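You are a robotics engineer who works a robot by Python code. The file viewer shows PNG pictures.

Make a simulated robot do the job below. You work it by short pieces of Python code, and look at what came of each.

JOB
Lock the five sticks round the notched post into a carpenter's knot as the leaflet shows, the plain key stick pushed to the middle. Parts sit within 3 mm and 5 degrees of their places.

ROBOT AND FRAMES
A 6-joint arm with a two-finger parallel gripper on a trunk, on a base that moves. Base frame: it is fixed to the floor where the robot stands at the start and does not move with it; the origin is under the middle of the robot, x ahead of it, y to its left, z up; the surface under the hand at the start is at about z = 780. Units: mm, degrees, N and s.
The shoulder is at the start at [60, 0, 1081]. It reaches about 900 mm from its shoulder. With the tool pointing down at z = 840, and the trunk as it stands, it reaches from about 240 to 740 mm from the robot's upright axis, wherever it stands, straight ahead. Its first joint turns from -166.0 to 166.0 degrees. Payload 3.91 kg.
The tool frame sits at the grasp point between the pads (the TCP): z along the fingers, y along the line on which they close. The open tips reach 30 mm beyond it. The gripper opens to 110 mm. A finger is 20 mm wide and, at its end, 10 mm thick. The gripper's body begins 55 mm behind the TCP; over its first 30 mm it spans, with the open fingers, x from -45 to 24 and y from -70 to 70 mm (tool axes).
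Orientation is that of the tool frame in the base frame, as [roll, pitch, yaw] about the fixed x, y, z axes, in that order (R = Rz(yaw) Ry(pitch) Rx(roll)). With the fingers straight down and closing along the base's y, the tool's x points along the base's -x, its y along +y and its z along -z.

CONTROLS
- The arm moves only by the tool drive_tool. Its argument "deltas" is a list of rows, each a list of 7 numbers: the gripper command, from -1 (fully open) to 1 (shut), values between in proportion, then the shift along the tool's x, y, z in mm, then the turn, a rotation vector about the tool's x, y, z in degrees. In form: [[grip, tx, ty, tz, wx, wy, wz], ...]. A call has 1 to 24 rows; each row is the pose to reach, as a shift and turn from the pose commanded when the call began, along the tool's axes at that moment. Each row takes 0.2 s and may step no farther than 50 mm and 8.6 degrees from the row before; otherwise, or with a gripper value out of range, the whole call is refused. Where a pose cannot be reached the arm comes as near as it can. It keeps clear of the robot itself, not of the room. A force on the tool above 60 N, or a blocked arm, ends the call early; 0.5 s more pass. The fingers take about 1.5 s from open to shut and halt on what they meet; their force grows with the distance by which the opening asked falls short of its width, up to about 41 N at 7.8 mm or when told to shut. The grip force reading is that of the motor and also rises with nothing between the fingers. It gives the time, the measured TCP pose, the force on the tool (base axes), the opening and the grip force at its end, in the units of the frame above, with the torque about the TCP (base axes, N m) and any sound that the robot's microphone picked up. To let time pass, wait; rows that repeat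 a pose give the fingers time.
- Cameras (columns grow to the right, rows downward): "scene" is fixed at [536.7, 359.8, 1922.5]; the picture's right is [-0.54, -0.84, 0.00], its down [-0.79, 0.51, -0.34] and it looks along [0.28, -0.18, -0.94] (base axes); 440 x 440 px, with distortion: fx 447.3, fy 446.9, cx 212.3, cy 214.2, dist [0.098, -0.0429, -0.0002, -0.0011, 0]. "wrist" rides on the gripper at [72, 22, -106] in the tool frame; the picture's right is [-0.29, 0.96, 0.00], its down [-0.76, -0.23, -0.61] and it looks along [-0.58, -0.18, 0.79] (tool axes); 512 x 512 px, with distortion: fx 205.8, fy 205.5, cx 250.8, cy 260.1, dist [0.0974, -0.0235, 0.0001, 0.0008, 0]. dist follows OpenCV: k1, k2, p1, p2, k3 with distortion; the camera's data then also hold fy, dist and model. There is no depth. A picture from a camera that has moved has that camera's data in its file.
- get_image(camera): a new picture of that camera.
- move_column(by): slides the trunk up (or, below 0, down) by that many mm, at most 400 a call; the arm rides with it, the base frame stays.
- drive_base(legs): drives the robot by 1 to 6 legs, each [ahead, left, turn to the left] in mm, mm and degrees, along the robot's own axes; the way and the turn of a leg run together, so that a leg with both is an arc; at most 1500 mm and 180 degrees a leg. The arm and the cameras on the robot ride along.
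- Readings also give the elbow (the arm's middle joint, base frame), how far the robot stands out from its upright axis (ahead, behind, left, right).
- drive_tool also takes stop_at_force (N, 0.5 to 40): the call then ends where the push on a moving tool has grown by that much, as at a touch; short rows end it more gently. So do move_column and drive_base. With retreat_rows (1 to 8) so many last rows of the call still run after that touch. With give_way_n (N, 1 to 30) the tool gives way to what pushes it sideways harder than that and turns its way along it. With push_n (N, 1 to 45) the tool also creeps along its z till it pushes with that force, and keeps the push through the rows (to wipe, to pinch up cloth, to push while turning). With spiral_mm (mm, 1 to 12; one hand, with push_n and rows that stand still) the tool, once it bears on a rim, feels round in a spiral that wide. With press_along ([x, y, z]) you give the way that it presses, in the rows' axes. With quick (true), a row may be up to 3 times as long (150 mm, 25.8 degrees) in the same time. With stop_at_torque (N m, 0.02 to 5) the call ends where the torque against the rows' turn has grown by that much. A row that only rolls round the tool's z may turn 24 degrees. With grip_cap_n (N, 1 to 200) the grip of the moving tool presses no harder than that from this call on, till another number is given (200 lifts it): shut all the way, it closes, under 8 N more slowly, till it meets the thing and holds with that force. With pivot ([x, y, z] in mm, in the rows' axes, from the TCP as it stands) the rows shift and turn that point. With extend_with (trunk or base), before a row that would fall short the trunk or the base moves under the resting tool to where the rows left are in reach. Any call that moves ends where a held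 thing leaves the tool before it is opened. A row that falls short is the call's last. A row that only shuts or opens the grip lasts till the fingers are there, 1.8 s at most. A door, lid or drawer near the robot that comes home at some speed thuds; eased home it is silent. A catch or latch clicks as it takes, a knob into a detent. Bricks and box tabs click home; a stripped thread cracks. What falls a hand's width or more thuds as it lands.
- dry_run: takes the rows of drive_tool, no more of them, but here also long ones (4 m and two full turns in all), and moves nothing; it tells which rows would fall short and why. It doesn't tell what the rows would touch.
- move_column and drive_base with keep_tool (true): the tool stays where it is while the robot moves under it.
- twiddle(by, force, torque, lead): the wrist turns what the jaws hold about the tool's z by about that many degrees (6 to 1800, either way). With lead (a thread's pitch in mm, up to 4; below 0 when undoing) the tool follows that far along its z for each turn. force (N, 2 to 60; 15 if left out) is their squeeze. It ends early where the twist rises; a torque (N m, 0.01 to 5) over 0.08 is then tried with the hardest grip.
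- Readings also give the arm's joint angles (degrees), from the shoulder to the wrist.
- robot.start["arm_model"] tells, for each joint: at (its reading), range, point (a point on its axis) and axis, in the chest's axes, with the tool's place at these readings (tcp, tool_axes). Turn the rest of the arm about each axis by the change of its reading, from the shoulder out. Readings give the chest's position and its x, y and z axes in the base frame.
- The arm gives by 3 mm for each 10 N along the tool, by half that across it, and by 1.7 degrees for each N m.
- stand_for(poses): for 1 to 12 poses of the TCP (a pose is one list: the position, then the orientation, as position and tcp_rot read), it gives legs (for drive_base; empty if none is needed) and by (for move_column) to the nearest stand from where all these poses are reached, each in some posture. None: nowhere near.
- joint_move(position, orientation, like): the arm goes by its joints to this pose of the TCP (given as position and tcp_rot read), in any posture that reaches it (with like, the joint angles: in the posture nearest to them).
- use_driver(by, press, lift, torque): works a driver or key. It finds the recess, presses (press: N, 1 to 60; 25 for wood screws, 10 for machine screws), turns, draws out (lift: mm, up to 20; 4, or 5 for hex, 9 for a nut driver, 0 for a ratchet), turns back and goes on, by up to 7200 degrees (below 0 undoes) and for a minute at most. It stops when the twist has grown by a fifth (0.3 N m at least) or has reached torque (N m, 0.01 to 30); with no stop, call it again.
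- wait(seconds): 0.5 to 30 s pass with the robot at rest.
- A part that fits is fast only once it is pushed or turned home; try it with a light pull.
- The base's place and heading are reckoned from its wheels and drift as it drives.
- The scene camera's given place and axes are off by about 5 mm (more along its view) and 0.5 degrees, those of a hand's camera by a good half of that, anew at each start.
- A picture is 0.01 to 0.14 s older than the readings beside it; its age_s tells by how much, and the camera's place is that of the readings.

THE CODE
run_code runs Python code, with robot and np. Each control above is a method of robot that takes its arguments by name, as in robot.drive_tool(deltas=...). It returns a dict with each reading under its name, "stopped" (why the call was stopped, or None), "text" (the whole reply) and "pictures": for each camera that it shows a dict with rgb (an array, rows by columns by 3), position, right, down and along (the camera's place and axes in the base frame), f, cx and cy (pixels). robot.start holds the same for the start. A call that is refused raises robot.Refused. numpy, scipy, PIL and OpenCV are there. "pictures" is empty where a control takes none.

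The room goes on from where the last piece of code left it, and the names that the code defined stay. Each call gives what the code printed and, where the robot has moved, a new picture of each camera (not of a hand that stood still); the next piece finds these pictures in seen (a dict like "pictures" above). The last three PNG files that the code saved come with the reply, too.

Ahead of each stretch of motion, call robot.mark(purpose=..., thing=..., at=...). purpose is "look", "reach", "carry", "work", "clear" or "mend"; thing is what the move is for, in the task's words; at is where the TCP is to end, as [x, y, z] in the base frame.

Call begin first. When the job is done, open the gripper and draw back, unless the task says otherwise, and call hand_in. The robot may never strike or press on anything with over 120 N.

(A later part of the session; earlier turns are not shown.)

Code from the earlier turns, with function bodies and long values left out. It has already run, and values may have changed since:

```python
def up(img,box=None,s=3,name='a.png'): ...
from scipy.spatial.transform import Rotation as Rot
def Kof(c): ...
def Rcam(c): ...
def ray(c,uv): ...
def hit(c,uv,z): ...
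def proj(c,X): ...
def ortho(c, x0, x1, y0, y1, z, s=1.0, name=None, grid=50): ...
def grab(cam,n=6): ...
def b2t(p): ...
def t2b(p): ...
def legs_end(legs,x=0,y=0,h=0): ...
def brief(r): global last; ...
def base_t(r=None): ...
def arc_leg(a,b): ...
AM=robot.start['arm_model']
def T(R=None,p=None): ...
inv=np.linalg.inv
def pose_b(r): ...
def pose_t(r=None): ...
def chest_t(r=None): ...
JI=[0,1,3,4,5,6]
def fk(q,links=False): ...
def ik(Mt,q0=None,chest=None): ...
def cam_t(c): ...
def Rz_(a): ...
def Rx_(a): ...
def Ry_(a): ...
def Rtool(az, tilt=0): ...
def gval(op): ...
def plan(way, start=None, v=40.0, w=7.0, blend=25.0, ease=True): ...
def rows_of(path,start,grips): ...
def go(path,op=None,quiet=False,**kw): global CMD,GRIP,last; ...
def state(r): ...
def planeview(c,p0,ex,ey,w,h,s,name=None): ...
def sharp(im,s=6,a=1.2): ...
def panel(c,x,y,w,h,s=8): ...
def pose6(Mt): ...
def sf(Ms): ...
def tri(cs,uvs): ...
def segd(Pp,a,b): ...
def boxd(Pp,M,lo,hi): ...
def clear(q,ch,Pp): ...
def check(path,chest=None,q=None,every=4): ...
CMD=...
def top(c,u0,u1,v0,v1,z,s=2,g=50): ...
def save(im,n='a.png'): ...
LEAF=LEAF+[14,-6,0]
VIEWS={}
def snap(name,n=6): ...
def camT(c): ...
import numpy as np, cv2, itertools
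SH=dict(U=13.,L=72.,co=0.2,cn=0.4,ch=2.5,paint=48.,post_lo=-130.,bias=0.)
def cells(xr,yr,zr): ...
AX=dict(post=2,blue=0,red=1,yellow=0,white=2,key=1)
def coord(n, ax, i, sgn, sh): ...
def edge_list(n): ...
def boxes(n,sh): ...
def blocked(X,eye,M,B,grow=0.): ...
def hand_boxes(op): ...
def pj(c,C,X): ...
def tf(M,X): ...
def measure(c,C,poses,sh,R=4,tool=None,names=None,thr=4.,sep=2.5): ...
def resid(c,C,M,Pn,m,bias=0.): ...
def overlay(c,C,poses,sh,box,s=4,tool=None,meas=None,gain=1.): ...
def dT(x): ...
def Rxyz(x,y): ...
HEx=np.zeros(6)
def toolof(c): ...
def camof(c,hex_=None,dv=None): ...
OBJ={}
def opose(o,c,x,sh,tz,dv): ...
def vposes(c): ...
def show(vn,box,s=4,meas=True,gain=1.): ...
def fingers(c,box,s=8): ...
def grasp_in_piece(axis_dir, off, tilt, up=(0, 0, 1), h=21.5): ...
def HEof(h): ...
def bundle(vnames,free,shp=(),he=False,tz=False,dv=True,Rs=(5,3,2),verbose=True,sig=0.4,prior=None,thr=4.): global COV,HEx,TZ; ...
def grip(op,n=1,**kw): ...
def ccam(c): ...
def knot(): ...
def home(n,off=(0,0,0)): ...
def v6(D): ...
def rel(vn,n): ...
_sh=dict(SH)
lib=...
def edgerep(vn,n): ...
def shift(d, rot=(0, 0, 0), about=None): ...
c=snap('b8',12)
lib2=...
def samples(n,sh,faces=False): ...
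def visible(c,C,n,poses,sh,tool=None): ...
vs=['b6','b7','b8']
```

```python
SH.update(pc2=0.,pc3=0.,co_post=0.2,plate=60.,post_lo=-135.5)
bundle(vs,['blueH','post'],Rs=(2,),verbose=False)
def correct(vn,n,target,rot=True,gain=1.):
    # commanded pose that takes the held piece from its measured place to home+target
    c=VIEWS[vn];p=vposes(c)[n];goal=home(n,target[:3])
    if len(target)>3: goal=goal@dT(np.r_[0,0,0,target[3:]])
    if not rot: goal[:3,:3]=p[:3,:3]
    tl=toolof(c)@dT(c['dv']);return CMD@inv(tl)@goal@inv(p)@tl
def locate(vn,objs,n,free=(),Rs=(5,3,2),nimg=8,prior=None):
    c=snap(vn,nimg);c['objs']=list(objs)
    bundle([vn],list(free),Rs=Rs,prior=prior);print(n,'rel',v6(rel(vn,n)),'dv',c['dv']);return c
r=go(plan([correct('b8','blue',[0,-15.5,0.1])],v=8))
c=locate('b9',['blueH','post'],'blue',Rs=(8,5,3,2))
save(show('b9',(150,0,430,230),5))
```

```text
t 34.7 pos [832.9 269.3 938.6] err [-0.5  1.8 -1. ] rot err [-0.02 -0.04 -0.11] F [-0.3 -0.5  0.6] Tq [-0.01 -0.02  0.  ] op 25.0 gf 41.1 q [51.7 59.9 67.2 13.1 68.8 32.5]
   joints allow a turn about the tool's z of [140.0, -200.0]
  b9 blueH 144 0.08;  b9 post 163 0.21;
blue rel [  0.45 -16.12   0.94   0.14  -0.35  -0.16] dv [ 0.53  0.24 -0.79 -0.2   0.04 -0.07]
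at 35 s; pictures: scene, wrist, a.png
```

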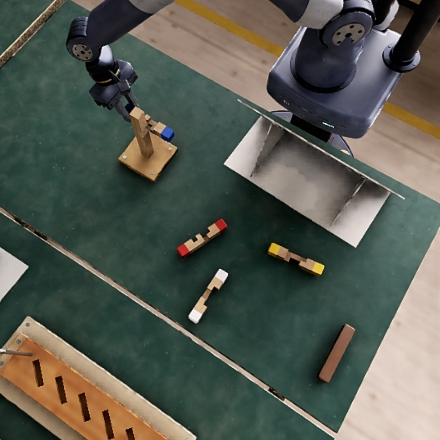

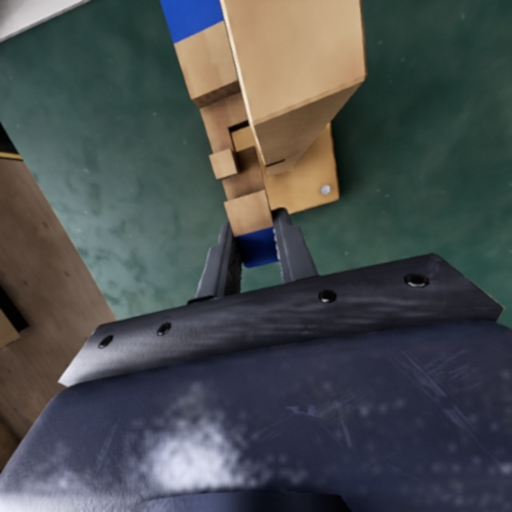

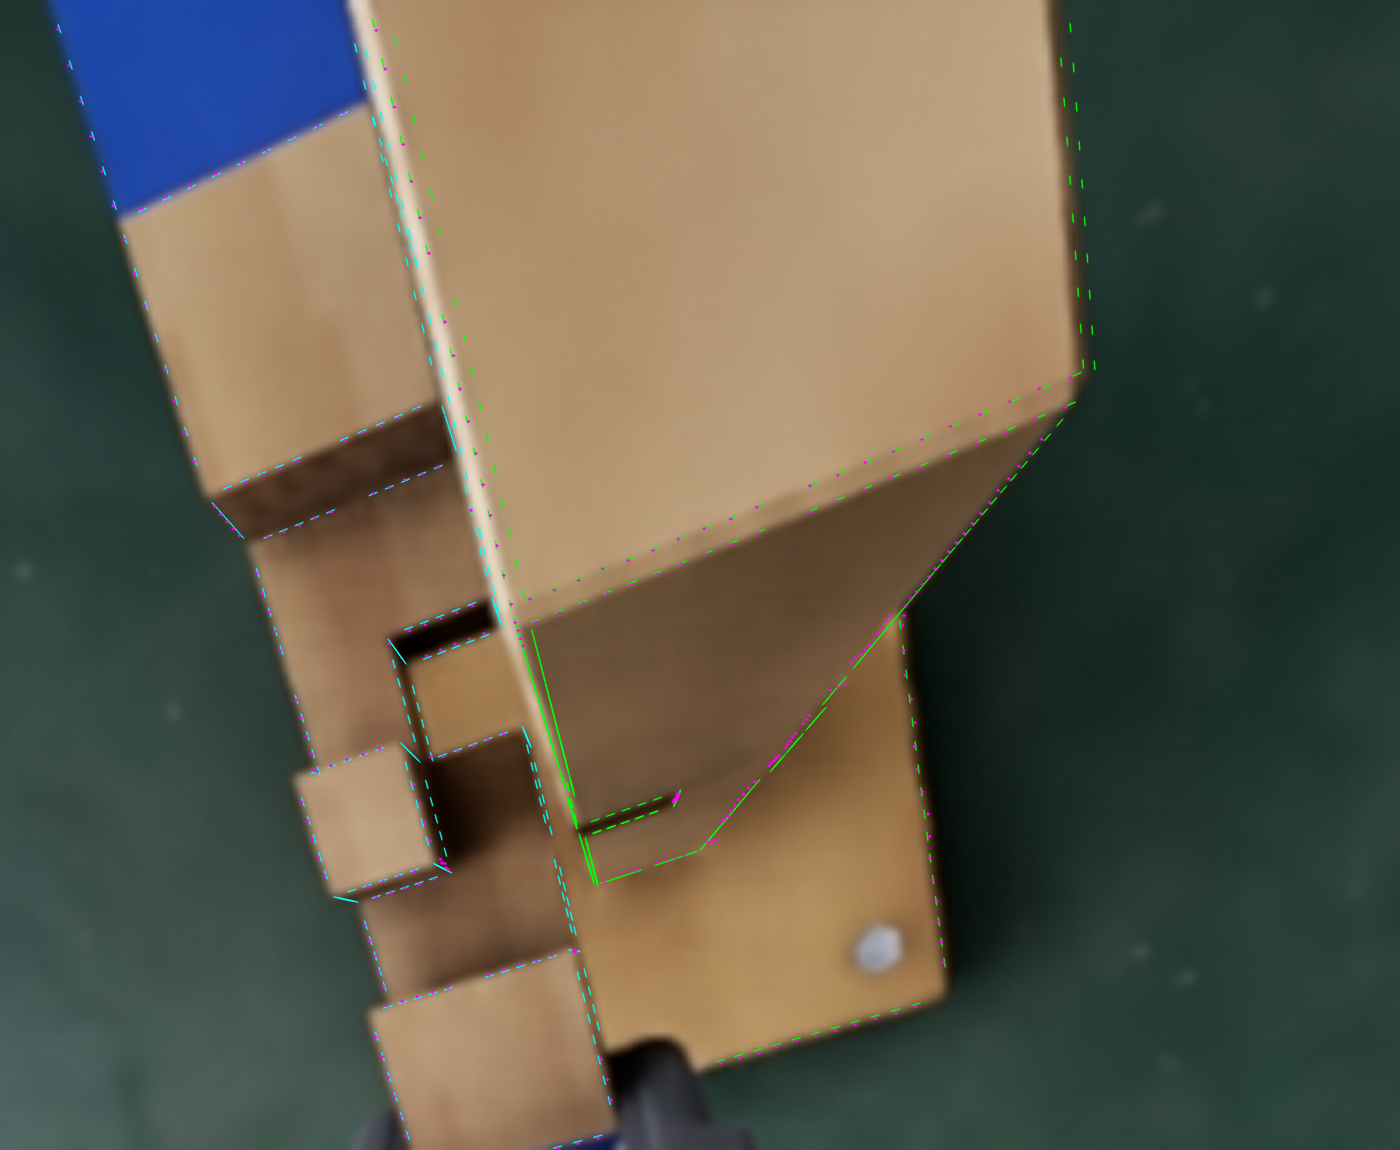

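```python
def coarse(vn,key=None,sd=(.8,.8,.8,.15,.15,.15),N=2500,seed=0):
    # random search on edge strength: key None moves the view (dv), else that object
    c=VIEWS[vn];c.setdefault('dv',np.zeros(6));rng=np.random.default_rng(seed)
    img=cv2.GaussianBlur(c['rgb'].astype(np.float32),(0,0),0.7)
    gx=cv2.Sobel(img,-1,1,0)/8;gy=cv2.Sobel(img,-1,0,1)/8
    poses=vposes(c);C=camof(c);X=[];Nn=[]
    for k in c['objs']:
        o=OBJ[k]
        if (key is None and (o['mode']=='held' or k in c.get('skip',()))) or (key is not None and k!=key): continue
        n=o['kind'];vis,uv,t,_,_=visible(c,C,n,poses,SH,toolof(c))
        X.append(tf(poses[n],samples(n,SH)[0][vis]));Nn.append(np.c_[-t[vis,1],t[vis,0]])
    X=np.vstack(X);Nn=np.vstack(Nn);tl=toolof(c);H=HEof(HEx)
    if key is not None: Mo=poses[OBJ[key]['kind']];Xo=tf(inv(Mo),X)
    def score(x):
        uv=(pj(c,tl@dT(x)@H,X) if key is None else pj(c,C,tf(Mo@dT(x),Xo))).astype(np.float32)
        a=cv2.remap(gx,uv[:,:1],uv[:,1:],cv2.INTER_LINEAR)[:,0];b=cv2.remap(gy,uv[:,:1],uv[:,1:],cv2.INTER_LINEAR)[:,0]
        return np.sqrt(np.linalg.norm(a*Nn[:,:1]+b*Nn[:,1:],axis=1)+1).sum()
    sd=np.array(sd,float);xs=np.r_[np.zeros((1,6)),rng.normal(size=(N,6))*sd];sc=np.array([score(x) for x in xs])
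    for f in(.4,.2,.1):
        top_=xs[np.argsort(-sc)[:12]];xs=np.r_[top_,np.repeat(top_,50,0)+rng.normal(size=(600,6))*sd*f];sc=np.array([score(x) for x in xs])
    x=xs[sc.argmax()]
    if key is None: c['dv']=x
    else: OBJ[key]['M']=OBJ[key]['M']@dT(x)
    return x
print(coarse('b9'),v6(rel('b9','blue')))
bundle(['b9'],[],Rs=(2,2));print(v6(rel('b9','blue')),VIEWS['b9']['dv'],np.sqrt(np.diag(COV)))
save(show('b9',(150,0,430,230),5))
```

```text
[ 0.54  0.85 -0.03 -0.25  0.03  0.01] [  0.19 -15.42   0.21   0.16  -0.36  -0.25]
  b9 blueH 146 0.09;  b9 post 174 0.12;
[  0.28 -15.66   0.3   -0.    -0.37  -0.18] [ 0.49  0.73 -0.16 -0.08  0.01  0.  ] [0.05 0.06 0.13 0.04 0.04 0.05]
at 35 s; pictures: a.png
```

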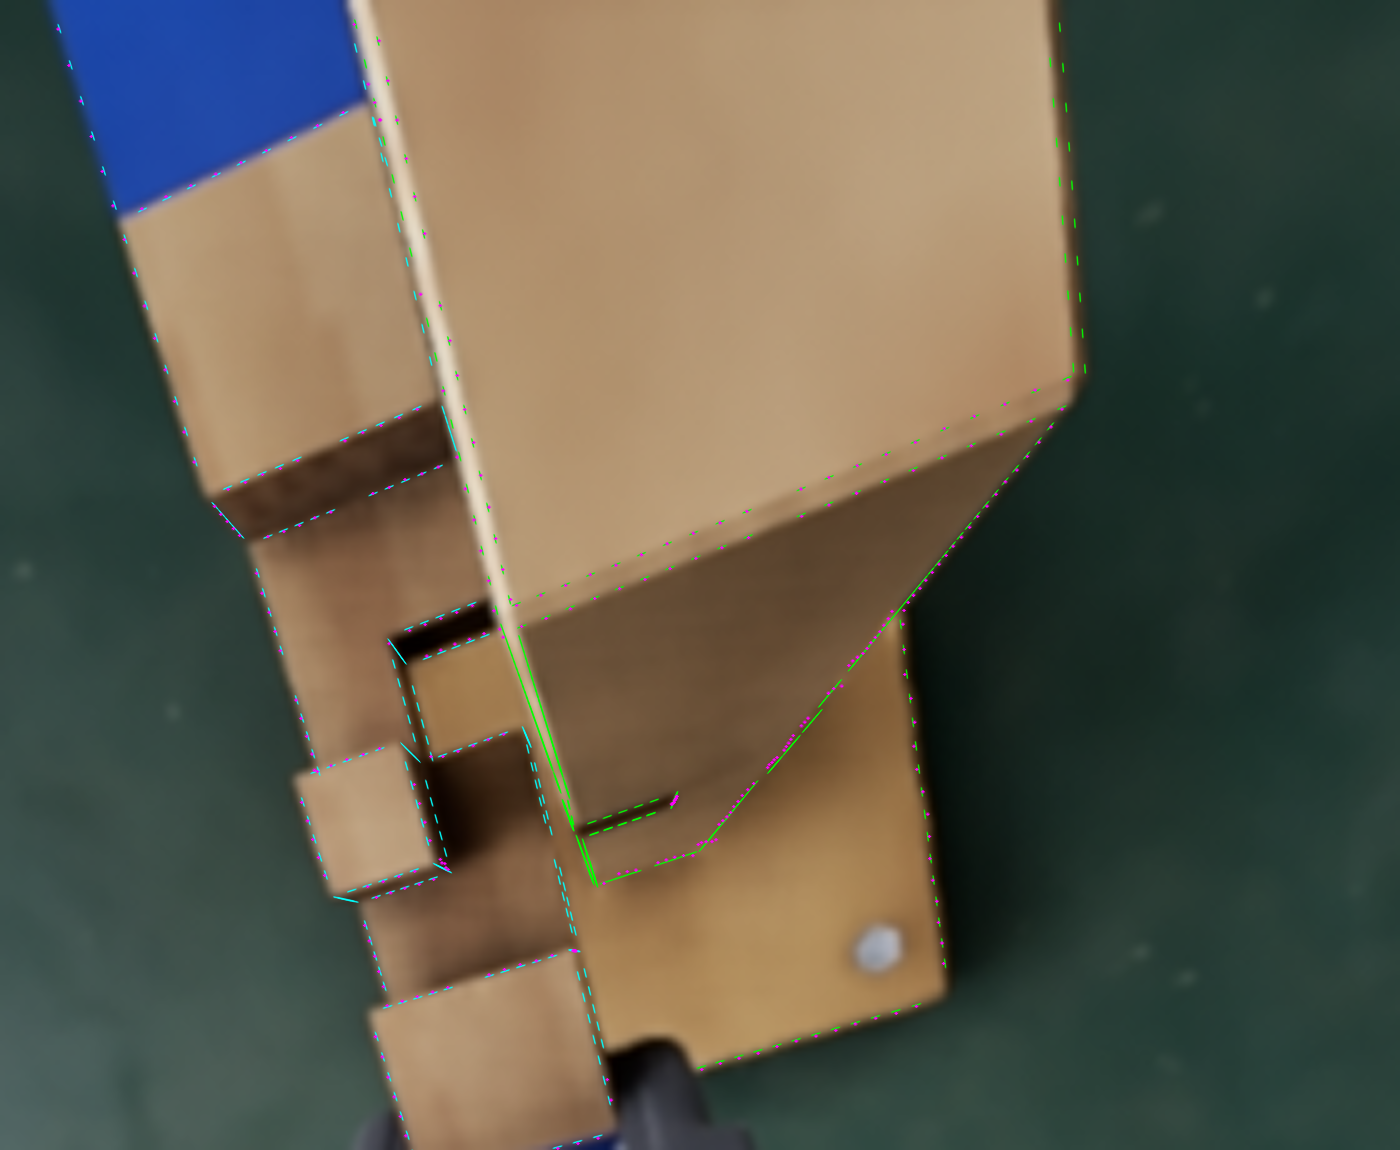

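```python
def locate(vn,objs,n,free=(),Rs=(3,2,2),nimg=8,prior=None,skip=()):
    c=snap(vn,nimg);c['objs']=list(objs);c['skip']=skip;coarse(vn)
    bundle([vn],list(free),Rs=Rs,prior=prior)
    for k in ([n] if isinstance(n,str) else n): print(k,'rel',v6(rel(vn,k)))
    print('dv',c['dv']);return c
robot.mark(purpose='work',thing='blue stick',at=list(t2b(correct('b9','blue',[0,0,0])[:3,3])))
r=go(plan([correct('b9','blue',[0,-14,0],rot=False),correct('b9','blue',[0,-8,0],rot=False)],v=2,blend=0,ease=False),stop_at_force=4)
c=locate('b10',['blueH','post'],'blue',['blueH'])
save(show('b10',(130,0,410,230),4))
```

```text
t 35.9 pos [833.4 275.9 937.4] err [ 0.1  0.7 -1.9] rot err [-0.11 -0.04  0.02] F [ 0.7 -0.1  0.1] Tq [-0.03 -0.03  0.02] op 25.0 gf 40.7 q [51.1 60.5 66.1 13.3 69.2 33.1]
   joints allow a turn about the tool's z of [140.0, -200.0]
  b10 blueH 104 0.08;  b10 post 193 0.14;
blueH [47.99 -0.27 41.05] [-179.98   19.86 -179.95] sd [0.07 0.08 0.22 0.35 0.28 0.08]
blue rel [-0.64 -8.16 -1.91  0.07 -0.47 -0.22]
dv [ 1.08  1.02  0.63  0.02 -0.15  0.  ]
at 36 s; pictures: scene, wrist, a.png
```

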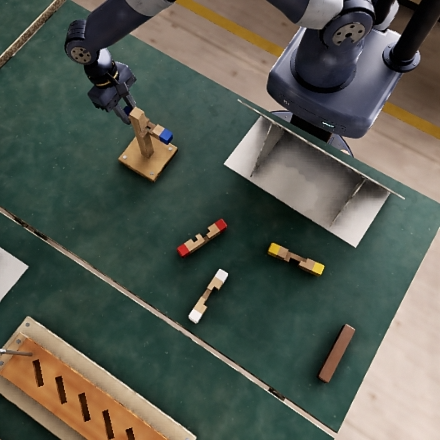

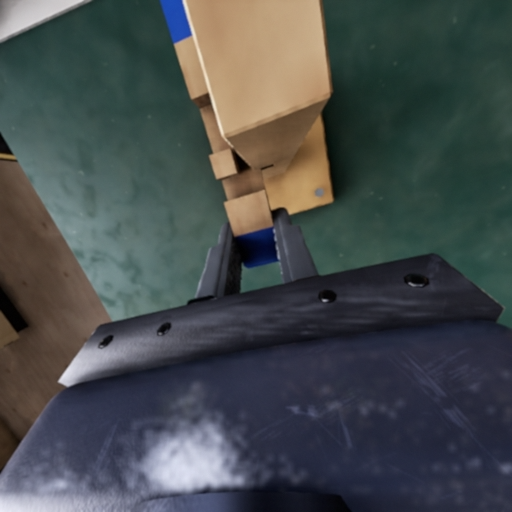

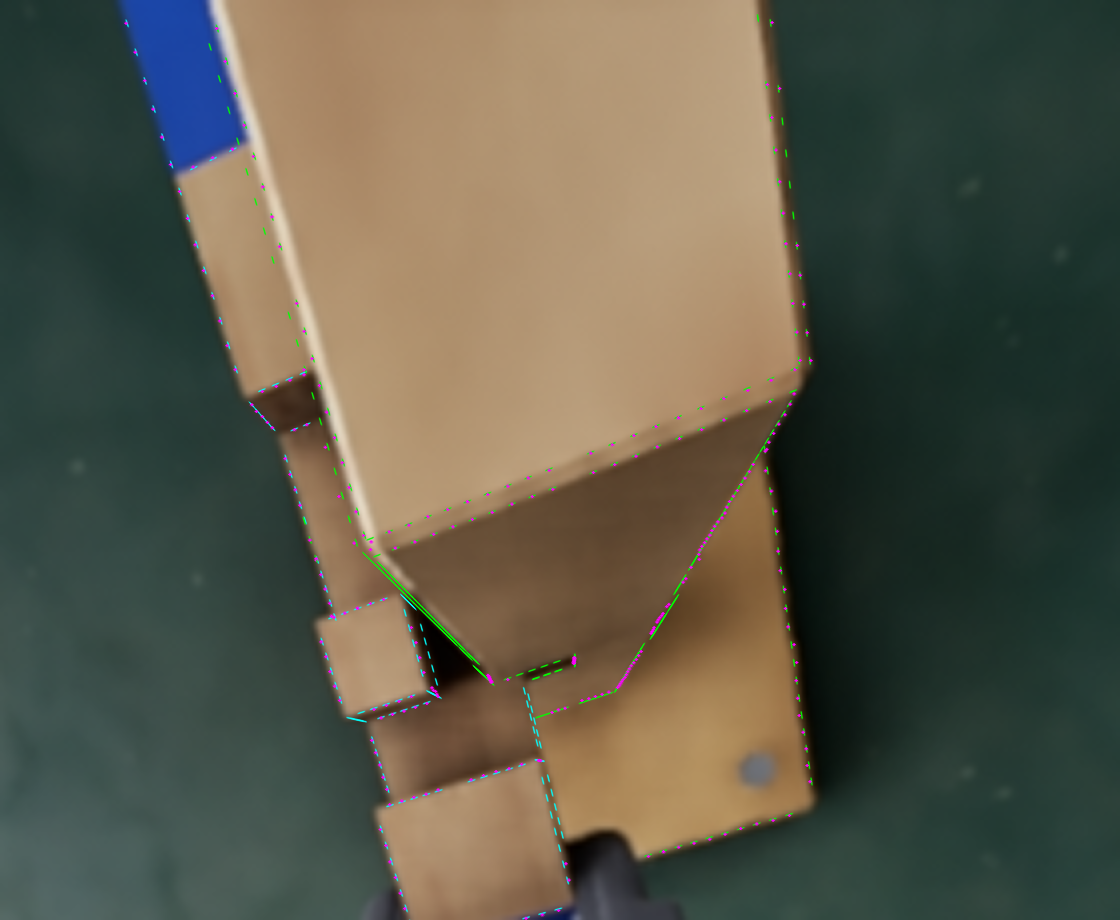

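```python
def fitscore(c):
    return sum((m['w']*np.exp(-.5*(m['res']/.25)**2)).sum() for m in c['meas'].values())
def multi(vn,starts):
    c=VIEWS[vn];best=None
    for x in starts:
        c['dv']=np.array(x,float);bundle([vn],[],Rs=(3,2,2),verbose=False);sc=fitscore(c)
        if best is None or sc>best[0]: best=(sc,c['dv'].copy())
    c['dv']=best[1]
LASTDV=VIEWS['b9']['dv']
def locate(vn,objs,n,free=(),Rs=(2,2),nimg=8,prior=None,skip=(),new=True):
    global LASTDV
    c=snap(vn,nimg) if new else VIEWS[vn]
    c['objs']=list(objs);c['skip']=skip;c['dv']=np.zeros(6)
    multi(vn,[coarse(vn),LASTDV,np.zeros(6)]+[LASTDV+np.r_[a,b,0,0,0,0] for a,b in((.5,0),(-.5,0),(0,.5),(0,-.5))])
    bundle([vn],list(free),Rs=Rs,prior=prior)
    for k in ([n] if isinstance(n,str) else n): print(k,'rel',v6(rel(vn,k)))
    print('dv',c['dv']);LASTDV=c['dv'].copy();return c
c=locate('b10',['blueH','post'],'blue',new=False)
r=go(plan([shift([0,10,0])],v=2,ease=False),stop_at_force=3)
c=locate('b11',['blueH','post'],'blue')
save(show('b11',(100,0,380,230),4))
```

```text
b10 blueH 106 0.08;  b10 post 205 0.13;
blue rel [-0.46 -8.37 -0.63  0.19 -0.36 -0.2 ]
dv [ 1.25  0.79 -0.55 -0.09 -0.04 -0.07]
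STOPPED stopped in row 6: the force on the tool changed by as much as was asked; the commanded pose now lies on the row's line, as far along as the tool got
t 37.9 pos [832.2 284.1 937. ] err [0. 0. 0.] rot err [0. 0. 0.] F [ 0.6 -0.6 -1.3] Tq [-0.01 -0.05  0.05] op 25.0 gf 41.4 q [50.3 61.1 64.6 13.3 69.9 33.9]
   joints allow a turn about the tool's z of [130.0, -200.0]
   stopped in row 6 the force on the tool changed by as much as was asked; the commanded pose now lies on the row's line, as far along as the tool got
  b11 blueH 44 0.12;  b11 post 164 0.11;
blue rel [-0.38  0.61 -0.07  0.21 -0.51 -0.11]
dv [ 0.73  0.07 -0.35 -0.08 -0.03 -0.02]
at 38 s; pictures: scene, wrist, a.png
```

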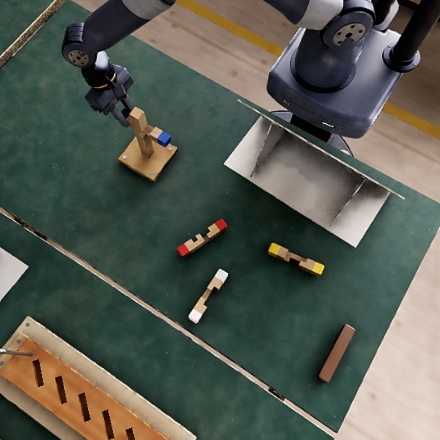

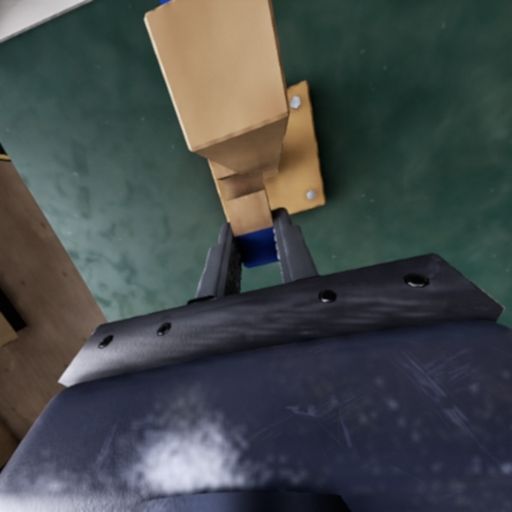

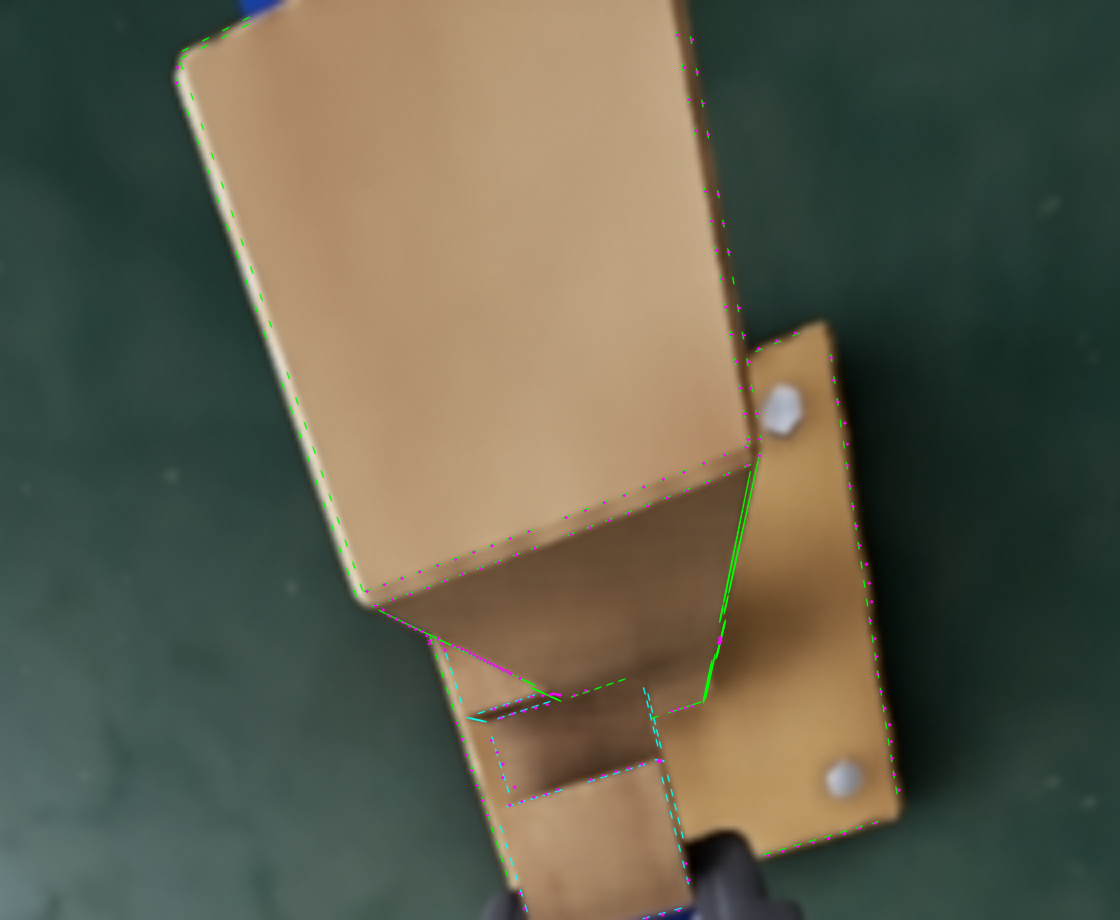

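```python
robot.mark(purpose='clear',thing='blue stick',at=list(t2b([850,275,1060])))
r=go([CMD.copy()],op=30,quiet=True);r=go([CMD.copy()],op=50)
r=go(plan([CMD@T(None,[0,0,-45]),T(Rtool(8,-20),[845,262,1030])],v=30,blend=12))
OBJ['blue']=dict(kind='blue',mode='free',M=home('blue',[0,0.2,-0.3]))
c=locate('b12',['blue','post'],'blue',['blue'],Rs=(4,3,2))
save(show('b12',(150,0,400,260),4))
```

```text
t 39.5 pos [831.8 284.3 936.7] err [-0.5  0.2 -0.3] rot err [-0.09  0.1   0.03] F [ 0.   0.1 -0.7] Tq [-0.02  0.02 -0.02] op 49.7 gf 0.1 q [50.3 61.1 64.6 13.3 70.  34. ]
   mean force [0.1, 0.05, -0.13]
   joints allow a turn about the tool's z of [130.0, -200.0]
t 40.9 pos [ 845.4  262.8 1031.2] err [0.4 0.8 1.2] rot err [ 0.37  0.05 -0.24] F [-0.1  0.4  0.5] Tq [ 0.01 -0.03  0.02] op 49.7 gf 0.0 q [52.2 52.8 62.2 10.1 82.4 26.9]
   joints allow a turn about the tool's z of [140.0, -200.0]
  b12 blue 124 0.09;  b12 post 122 0.24;
blue [774.53 283.79 916.16] [ 2.83 -0.29 -0.66] sd [0.22 0.21 0.65 0.93 0.64 0.1 ]
blue rel [-0.16 -0.4  -0.41  2.9  -0.45 -0.04]
dv [-0.08 -0.49 -0.19 -0.   -0.04 -0.05]
at 41 s; pictures: scene, wrist, a.png
```

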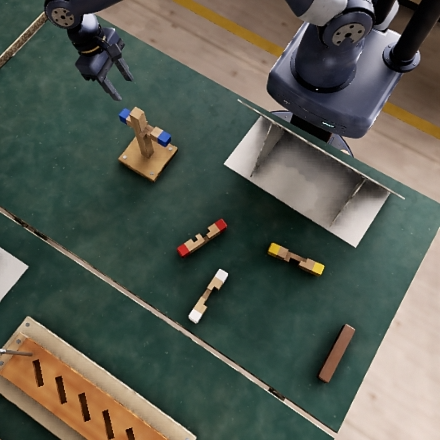

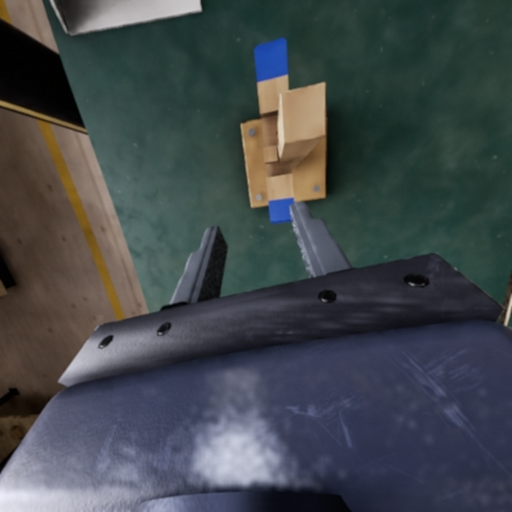

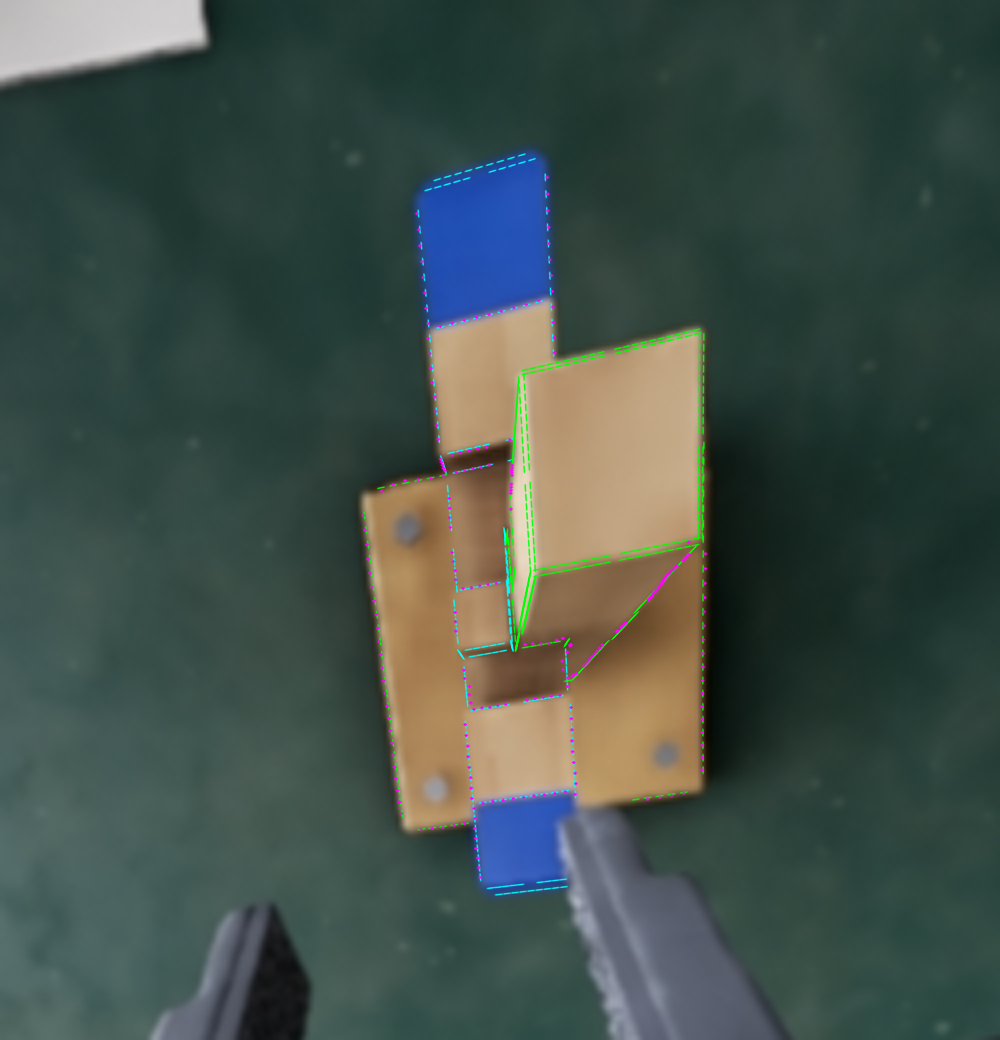

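```python
g=np.linspace(-72,72,13)
KN=tf(knot(),np.array([p for t_ in g for a in(-1,1) for b in(-1,1) for p in((t_,13*a,26*b),(26*a,t_,13*b),(13*a,26*b,t_))]))
def check(path,chest=None,q=None,every=4):
    ch=chest_t() if chest is None else chest
    for i,M in enumerate(path):
        q,e=ik(M,q,ch)
        bad=[j for j in JI if not AM['range'][j][0]+2<q[j]<AM['range'][j][1]-2]
        c=clear(q,ch,LEAF);k=min(c,key=c.get);c2=clear(q,ch,KN);k2=min(c2,key=c2.get)
        if i%every==0 or i==len(path)-1 or bad or e>0.5 or c[k]<30 or c2[k2]<20: print(i,M[:3,3].round(),q[JI].round(),'leaflet',k,round(c[k]),'knot',k2,round(c2[k2]),'ERR %.1f'%e if e>.5 else '',bad or '')
    return q
Gr=grasp_in_piece([0,-1,0],58,-20,h=23)
OBJ['red0']['M'][2,3]=792
Mg=OBJ['red0']['M']@Gr;Mpre=Mg@T(None,[0,0,-36])
path=plan([T(Rtool(15,-20),[830,300,1072]),T(Rtool(35,-20),[720,400,1065]),Mg@T(None,[0,0,-90]),Mpre]);check(path)
```

```text
0 [ 841.  273. 1042.] [51. 53. 61. 10. 84. 27.] leaflet up 199 knot hand 30  
4 [ 752.  371. 1067.] [35. 54. 53.  8. 91. 24.] leaflet up 187 knot hand 34  
8 [647. 447. 994.] [21. 64. 48.  7. 87. 18.] leaflet up 156 knot hand 69  
12 [551. 504. 893.] [ 9. 80. 33.  5. 87. 12.] leaflet up 99 knot hand 172  
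14 [543. 492. 849.] [ 9. 82. 36.  5. 81. 12.] leaflet up 89 knot hand 172
at 41 s; pictures: none, as the robot has not moved
```

```python
robot.mark(purpose='reach',thing='red stick',at=list(t2b(Mg[:3,3])))
r=go(path)
def refit(vn,key,others=()):
    c=snap(vn);c['objs']=[key]+list(others);old=OBJ[key]['M'].copy()
    bundle([vn],[key]+list(others),tz=True,dv=False,Rs=(8,5,3,2))
    m=c['meas'][OBJ[key]['kind']];ok=len(m['idx'])>70 and np.median(np.abs(m['res']))<0.2
    print('moved',OBJ[key]['M'][:3,3]-old[:3,3],'ok',ok);return ok
ok=refit('r1','red0');save(show('r1',(100,0,380,260),3))
if ok:
    Mg=CMD@inv(toolof(VIEWS['r1']))@OBJ['red0']['M']@Gr
    r=go(plan([Mg],v=10),stop_at_force=6)
    ok=refit('r2','red0');print(v6(inv(toolof(VIEWS['r2']))@OBJ['red0']['M']@Gr))
```

```text
t 45.1 pos [542.3 491.5 851.4] err [-0.3 -0.1  2.6] rot err [ 0.02  0.3  -0.38] F [ 0.2 -0.1  0.1] Tq [0.01 0.   0.02] op 49.7 gf 0.0 q [ 9.1 81.9 36.5  4.9 81.2 12. ]
   joints allow a turn about the tool's z of [160.0, -180.0]
  r1 red0 143 0.11;
red0 [514.59 425.37 791.21] [  0.     0.   157.26] sd [0.04 0.08 0.06]
{} HE [-4.19 -3.47  3.85  0.28  0.05  0.24] TZ 778.41 sd [0.19] cost 12.1
moved [-1.06 -1.26 -0.79] ok True
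t 47.2 pos [537.9 477.9 814. ] err [1.3 0.5 2.8] rot err [-0.28  0.36 -0.07] F [-0.1  0.5  0.3] Tq [-0.01  0.02  0.  ] op 49.7 gf 0.0 q [ 8.7 84.1 39.4  4.9 76.3 11.5]
   joints allow a turn about the tool's z of [160.0, -180.0]
  r2 red0 118 0.08;
red0 [513.66 425.62 792.1 ] [  0.     0.   157.59] sd [0.04 0.06 0.05]
{} HE [-4.19 -3.47  3.85  0.28  0.05  0.24] TZ 779.3 sd [0.13] cost 5.1
moved [-0.93  0.25  0.89] ok True
[-0.38 -0.28 -0.22  0.08 -0.3   0.23]
at 47 s; pictures: scene, wrist, a.png
```

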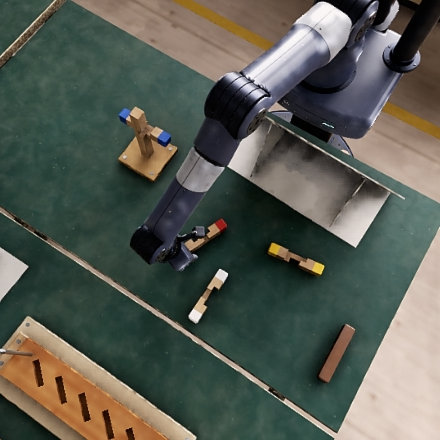

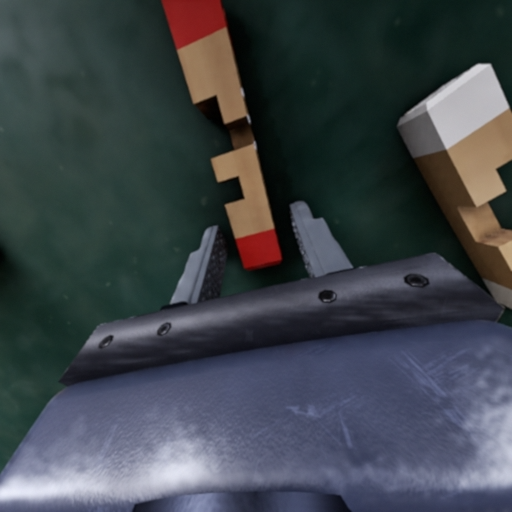

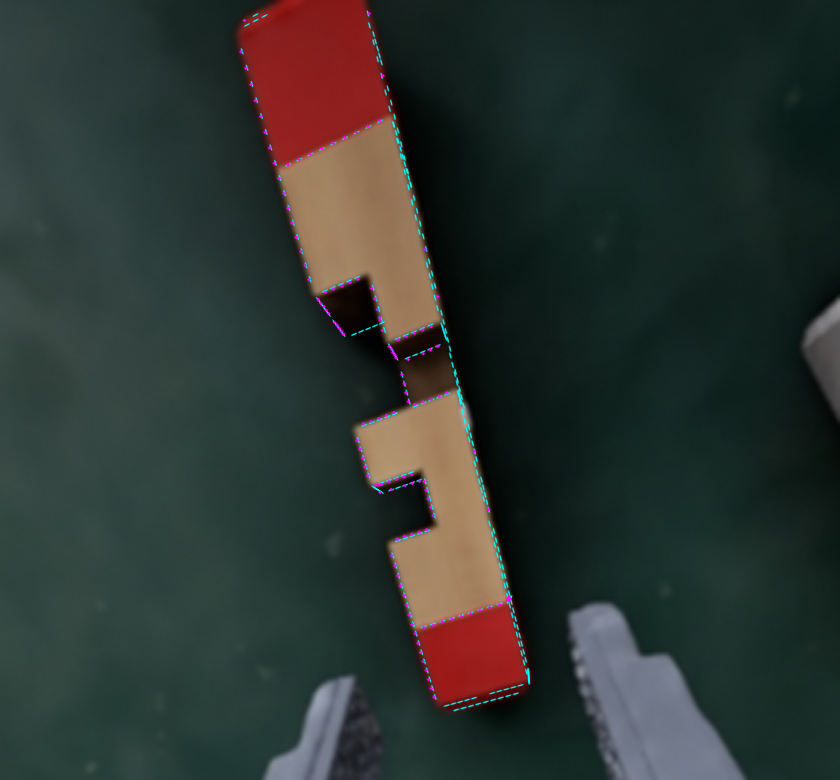

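```python
def take(vn,src,key):
    r=grip(0);c=snap(vn);OBJ[key]=dict(kind=OBJ[src]['kind'],mode='held',M=inv(toolof(c))@OBJ[src]['M']);c['objs']=[key]
    OBJ[key]['M'][1,3]=-0.28
    bundle([vn],[key],dv=False);return 20<r['opening']<27
ok=take('r3','red0','redH')
def at(n,off,key): return home(n,off)@inv(OBJ[key]['M'])
path=plan([T(CMD[:3,:3],CMD[:3,3]+[0,0,60]),T(Rtool(10,-20),[640,420,1050]),T(Rtool(-50,-20),[770,290,1085]),at('red',[35,0,95],'redH'),at('red',[35,0,25],'redH')],w=7.5)
check(path,every=3)
```

```text
t 47.9 pos [538.4 478.1 813.9] err [1.8 0.7 2.7] rot err [-0.11 -0.01 -0.16] F [ 0.7 -1.   0.9] Tq [-0.04  0.05  0.01] op 25.2 gf 40.8 q [ 8.6 84.  39.5  4.6 76.  11.8]
   mean force [0.15, 0.3, 0.48]
   joints allow a turn about the tool's z of [160.0, -180.0]
  r3 redH 108 0.09;
redH [46.65 -0.02 41.36] [159.93   0.02  90.24] sd [0.09 0.07 0.18 0.21 0.42 0.07]
0 [537. 477. 828.] [ 8. 82. 41.  5. 76. 12.] leaflet up 89 knot hand 171  
3 [560. 464. 911.] [12. 70. 50.  8. 78. 20.] leaflet up 132 knot hand 143  
6 [600. 442. 981.] [19. 60. 58. 13. 78. 34.] leaflet up 164 knot hand 107  
9 [ 640.  419. 1047.] [25. 51. 63. 17. 78. 49.] leaflet hand 183 knot hand 94  
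12 [ 688.  372. 1063.] [34. 44. 73. 20. 72. 61.] leaflet hand 152 knot hand 82  
15 [ 737.  323. 1076.] [42. 38. 80. 22. 66. 72.] leaflet hand 139 knot hand 52  
18 [ 779.  279. 1079.] [50. 34. 86. 23. 59. 85.] leaflet hand 147 knot hand 46  
21 [ 808.  244. 1058.] [55. 33. 92. 25. 49. 99.] leaflet hand 159 knot hand 29  
23 [ 822.  226. 1027.] [ 57.  36.  96.  26.  41. 104.] leaflet hand 157 knot hand 12  
24 [823. 226. 994.] [ 57.  40.  97.  29.  36. 101.] leaflet hand 157 knot hand 13  
25 [822. 226. 977.] [57. 42. 97. 31. 34. 99.] leaflet hand 157 knot hand 4
at 48 s; pictures: scene, wrist
```

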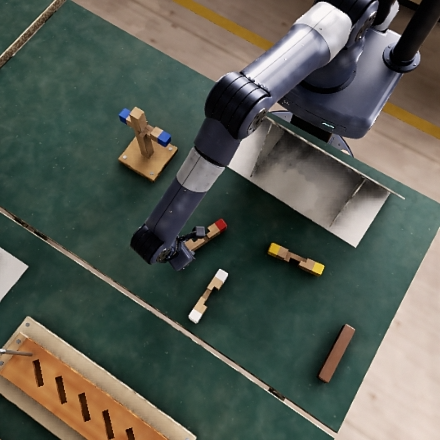

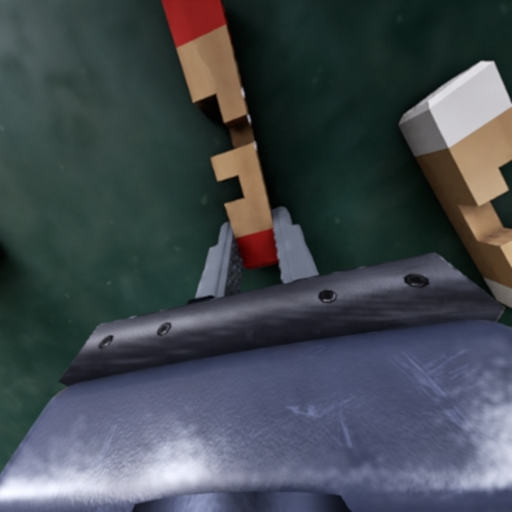

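```python
path=plan([T(CMD[:3,:3],CMD[:3,3]+[0,0,50]),T(Rtool(10,-20),[640,420,1050]),T(Rtool(-50,-20),[770,290,1085]),at('red',[35,0,95],'redH'),at('red',[35,0,30],'redH')],v=45,w=8.2)
def steps(path):
    Ms=[CMD]+path;d=np.array([v6(inv(a)@b) for a,b in zip(Ms,Ms[1:])]);return len(path),np.linalg.norm(d[:,:3],axis=1).max().round(1),np.linalg.norm(d[:,3:],axis=1).max().round(2)
print(steps(path))
robot.mark(purpose='carry',thing='red stick',at=list(t2b(at('red',[0,0,0],'redH')[:3,3])))
r=go(path)
c=locate('r4',['redH','blue','post'],['red','blue'],['redH','blue'])
save(show('r4',(40,0,380,280),4))
```

```text
(24, np.float64(34.3), np.float64(7.95))
t 53.7 pos [824.1 224.9 984.1] err [ 1.6 -0.8  1.7] rot err [-0.1   0.38  0.04] F [-0.1 -0.2  0.7] Tq [-0.05 -0.03  0.01] op 25.1 gf 41.2 q [ 57.   41.1  96.1  29.7  35.7 100.1]
   joints allow a turn about the tool's z of [70.0, -270.0]
  r4 redH 123 0.09;  r4 blue 110 0.11;  r4 post 188 0.15;
redH [46.67 -0.03 41.44] [160.06   0.2   90.15] sd [0.06 0.06 0.19 0.22 0.3  0.07]
blue [774.61 283.66 916.1 ] [ 3.21  0.04 -0.87] sd [0.18 0.11 0.43 0.46 0.38 0.11]
red rel [36.88 -0.17 32.58 -0.07  0.27 -0.17]
blue rel [-0.07 -0.54 -0.48  3.28 -0.13 -0.26]
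dv [ 2.22  2.08  0.65 -0.1  -0.02  0.23]
at 54 s; pictures: scene, wrist, a.png
```

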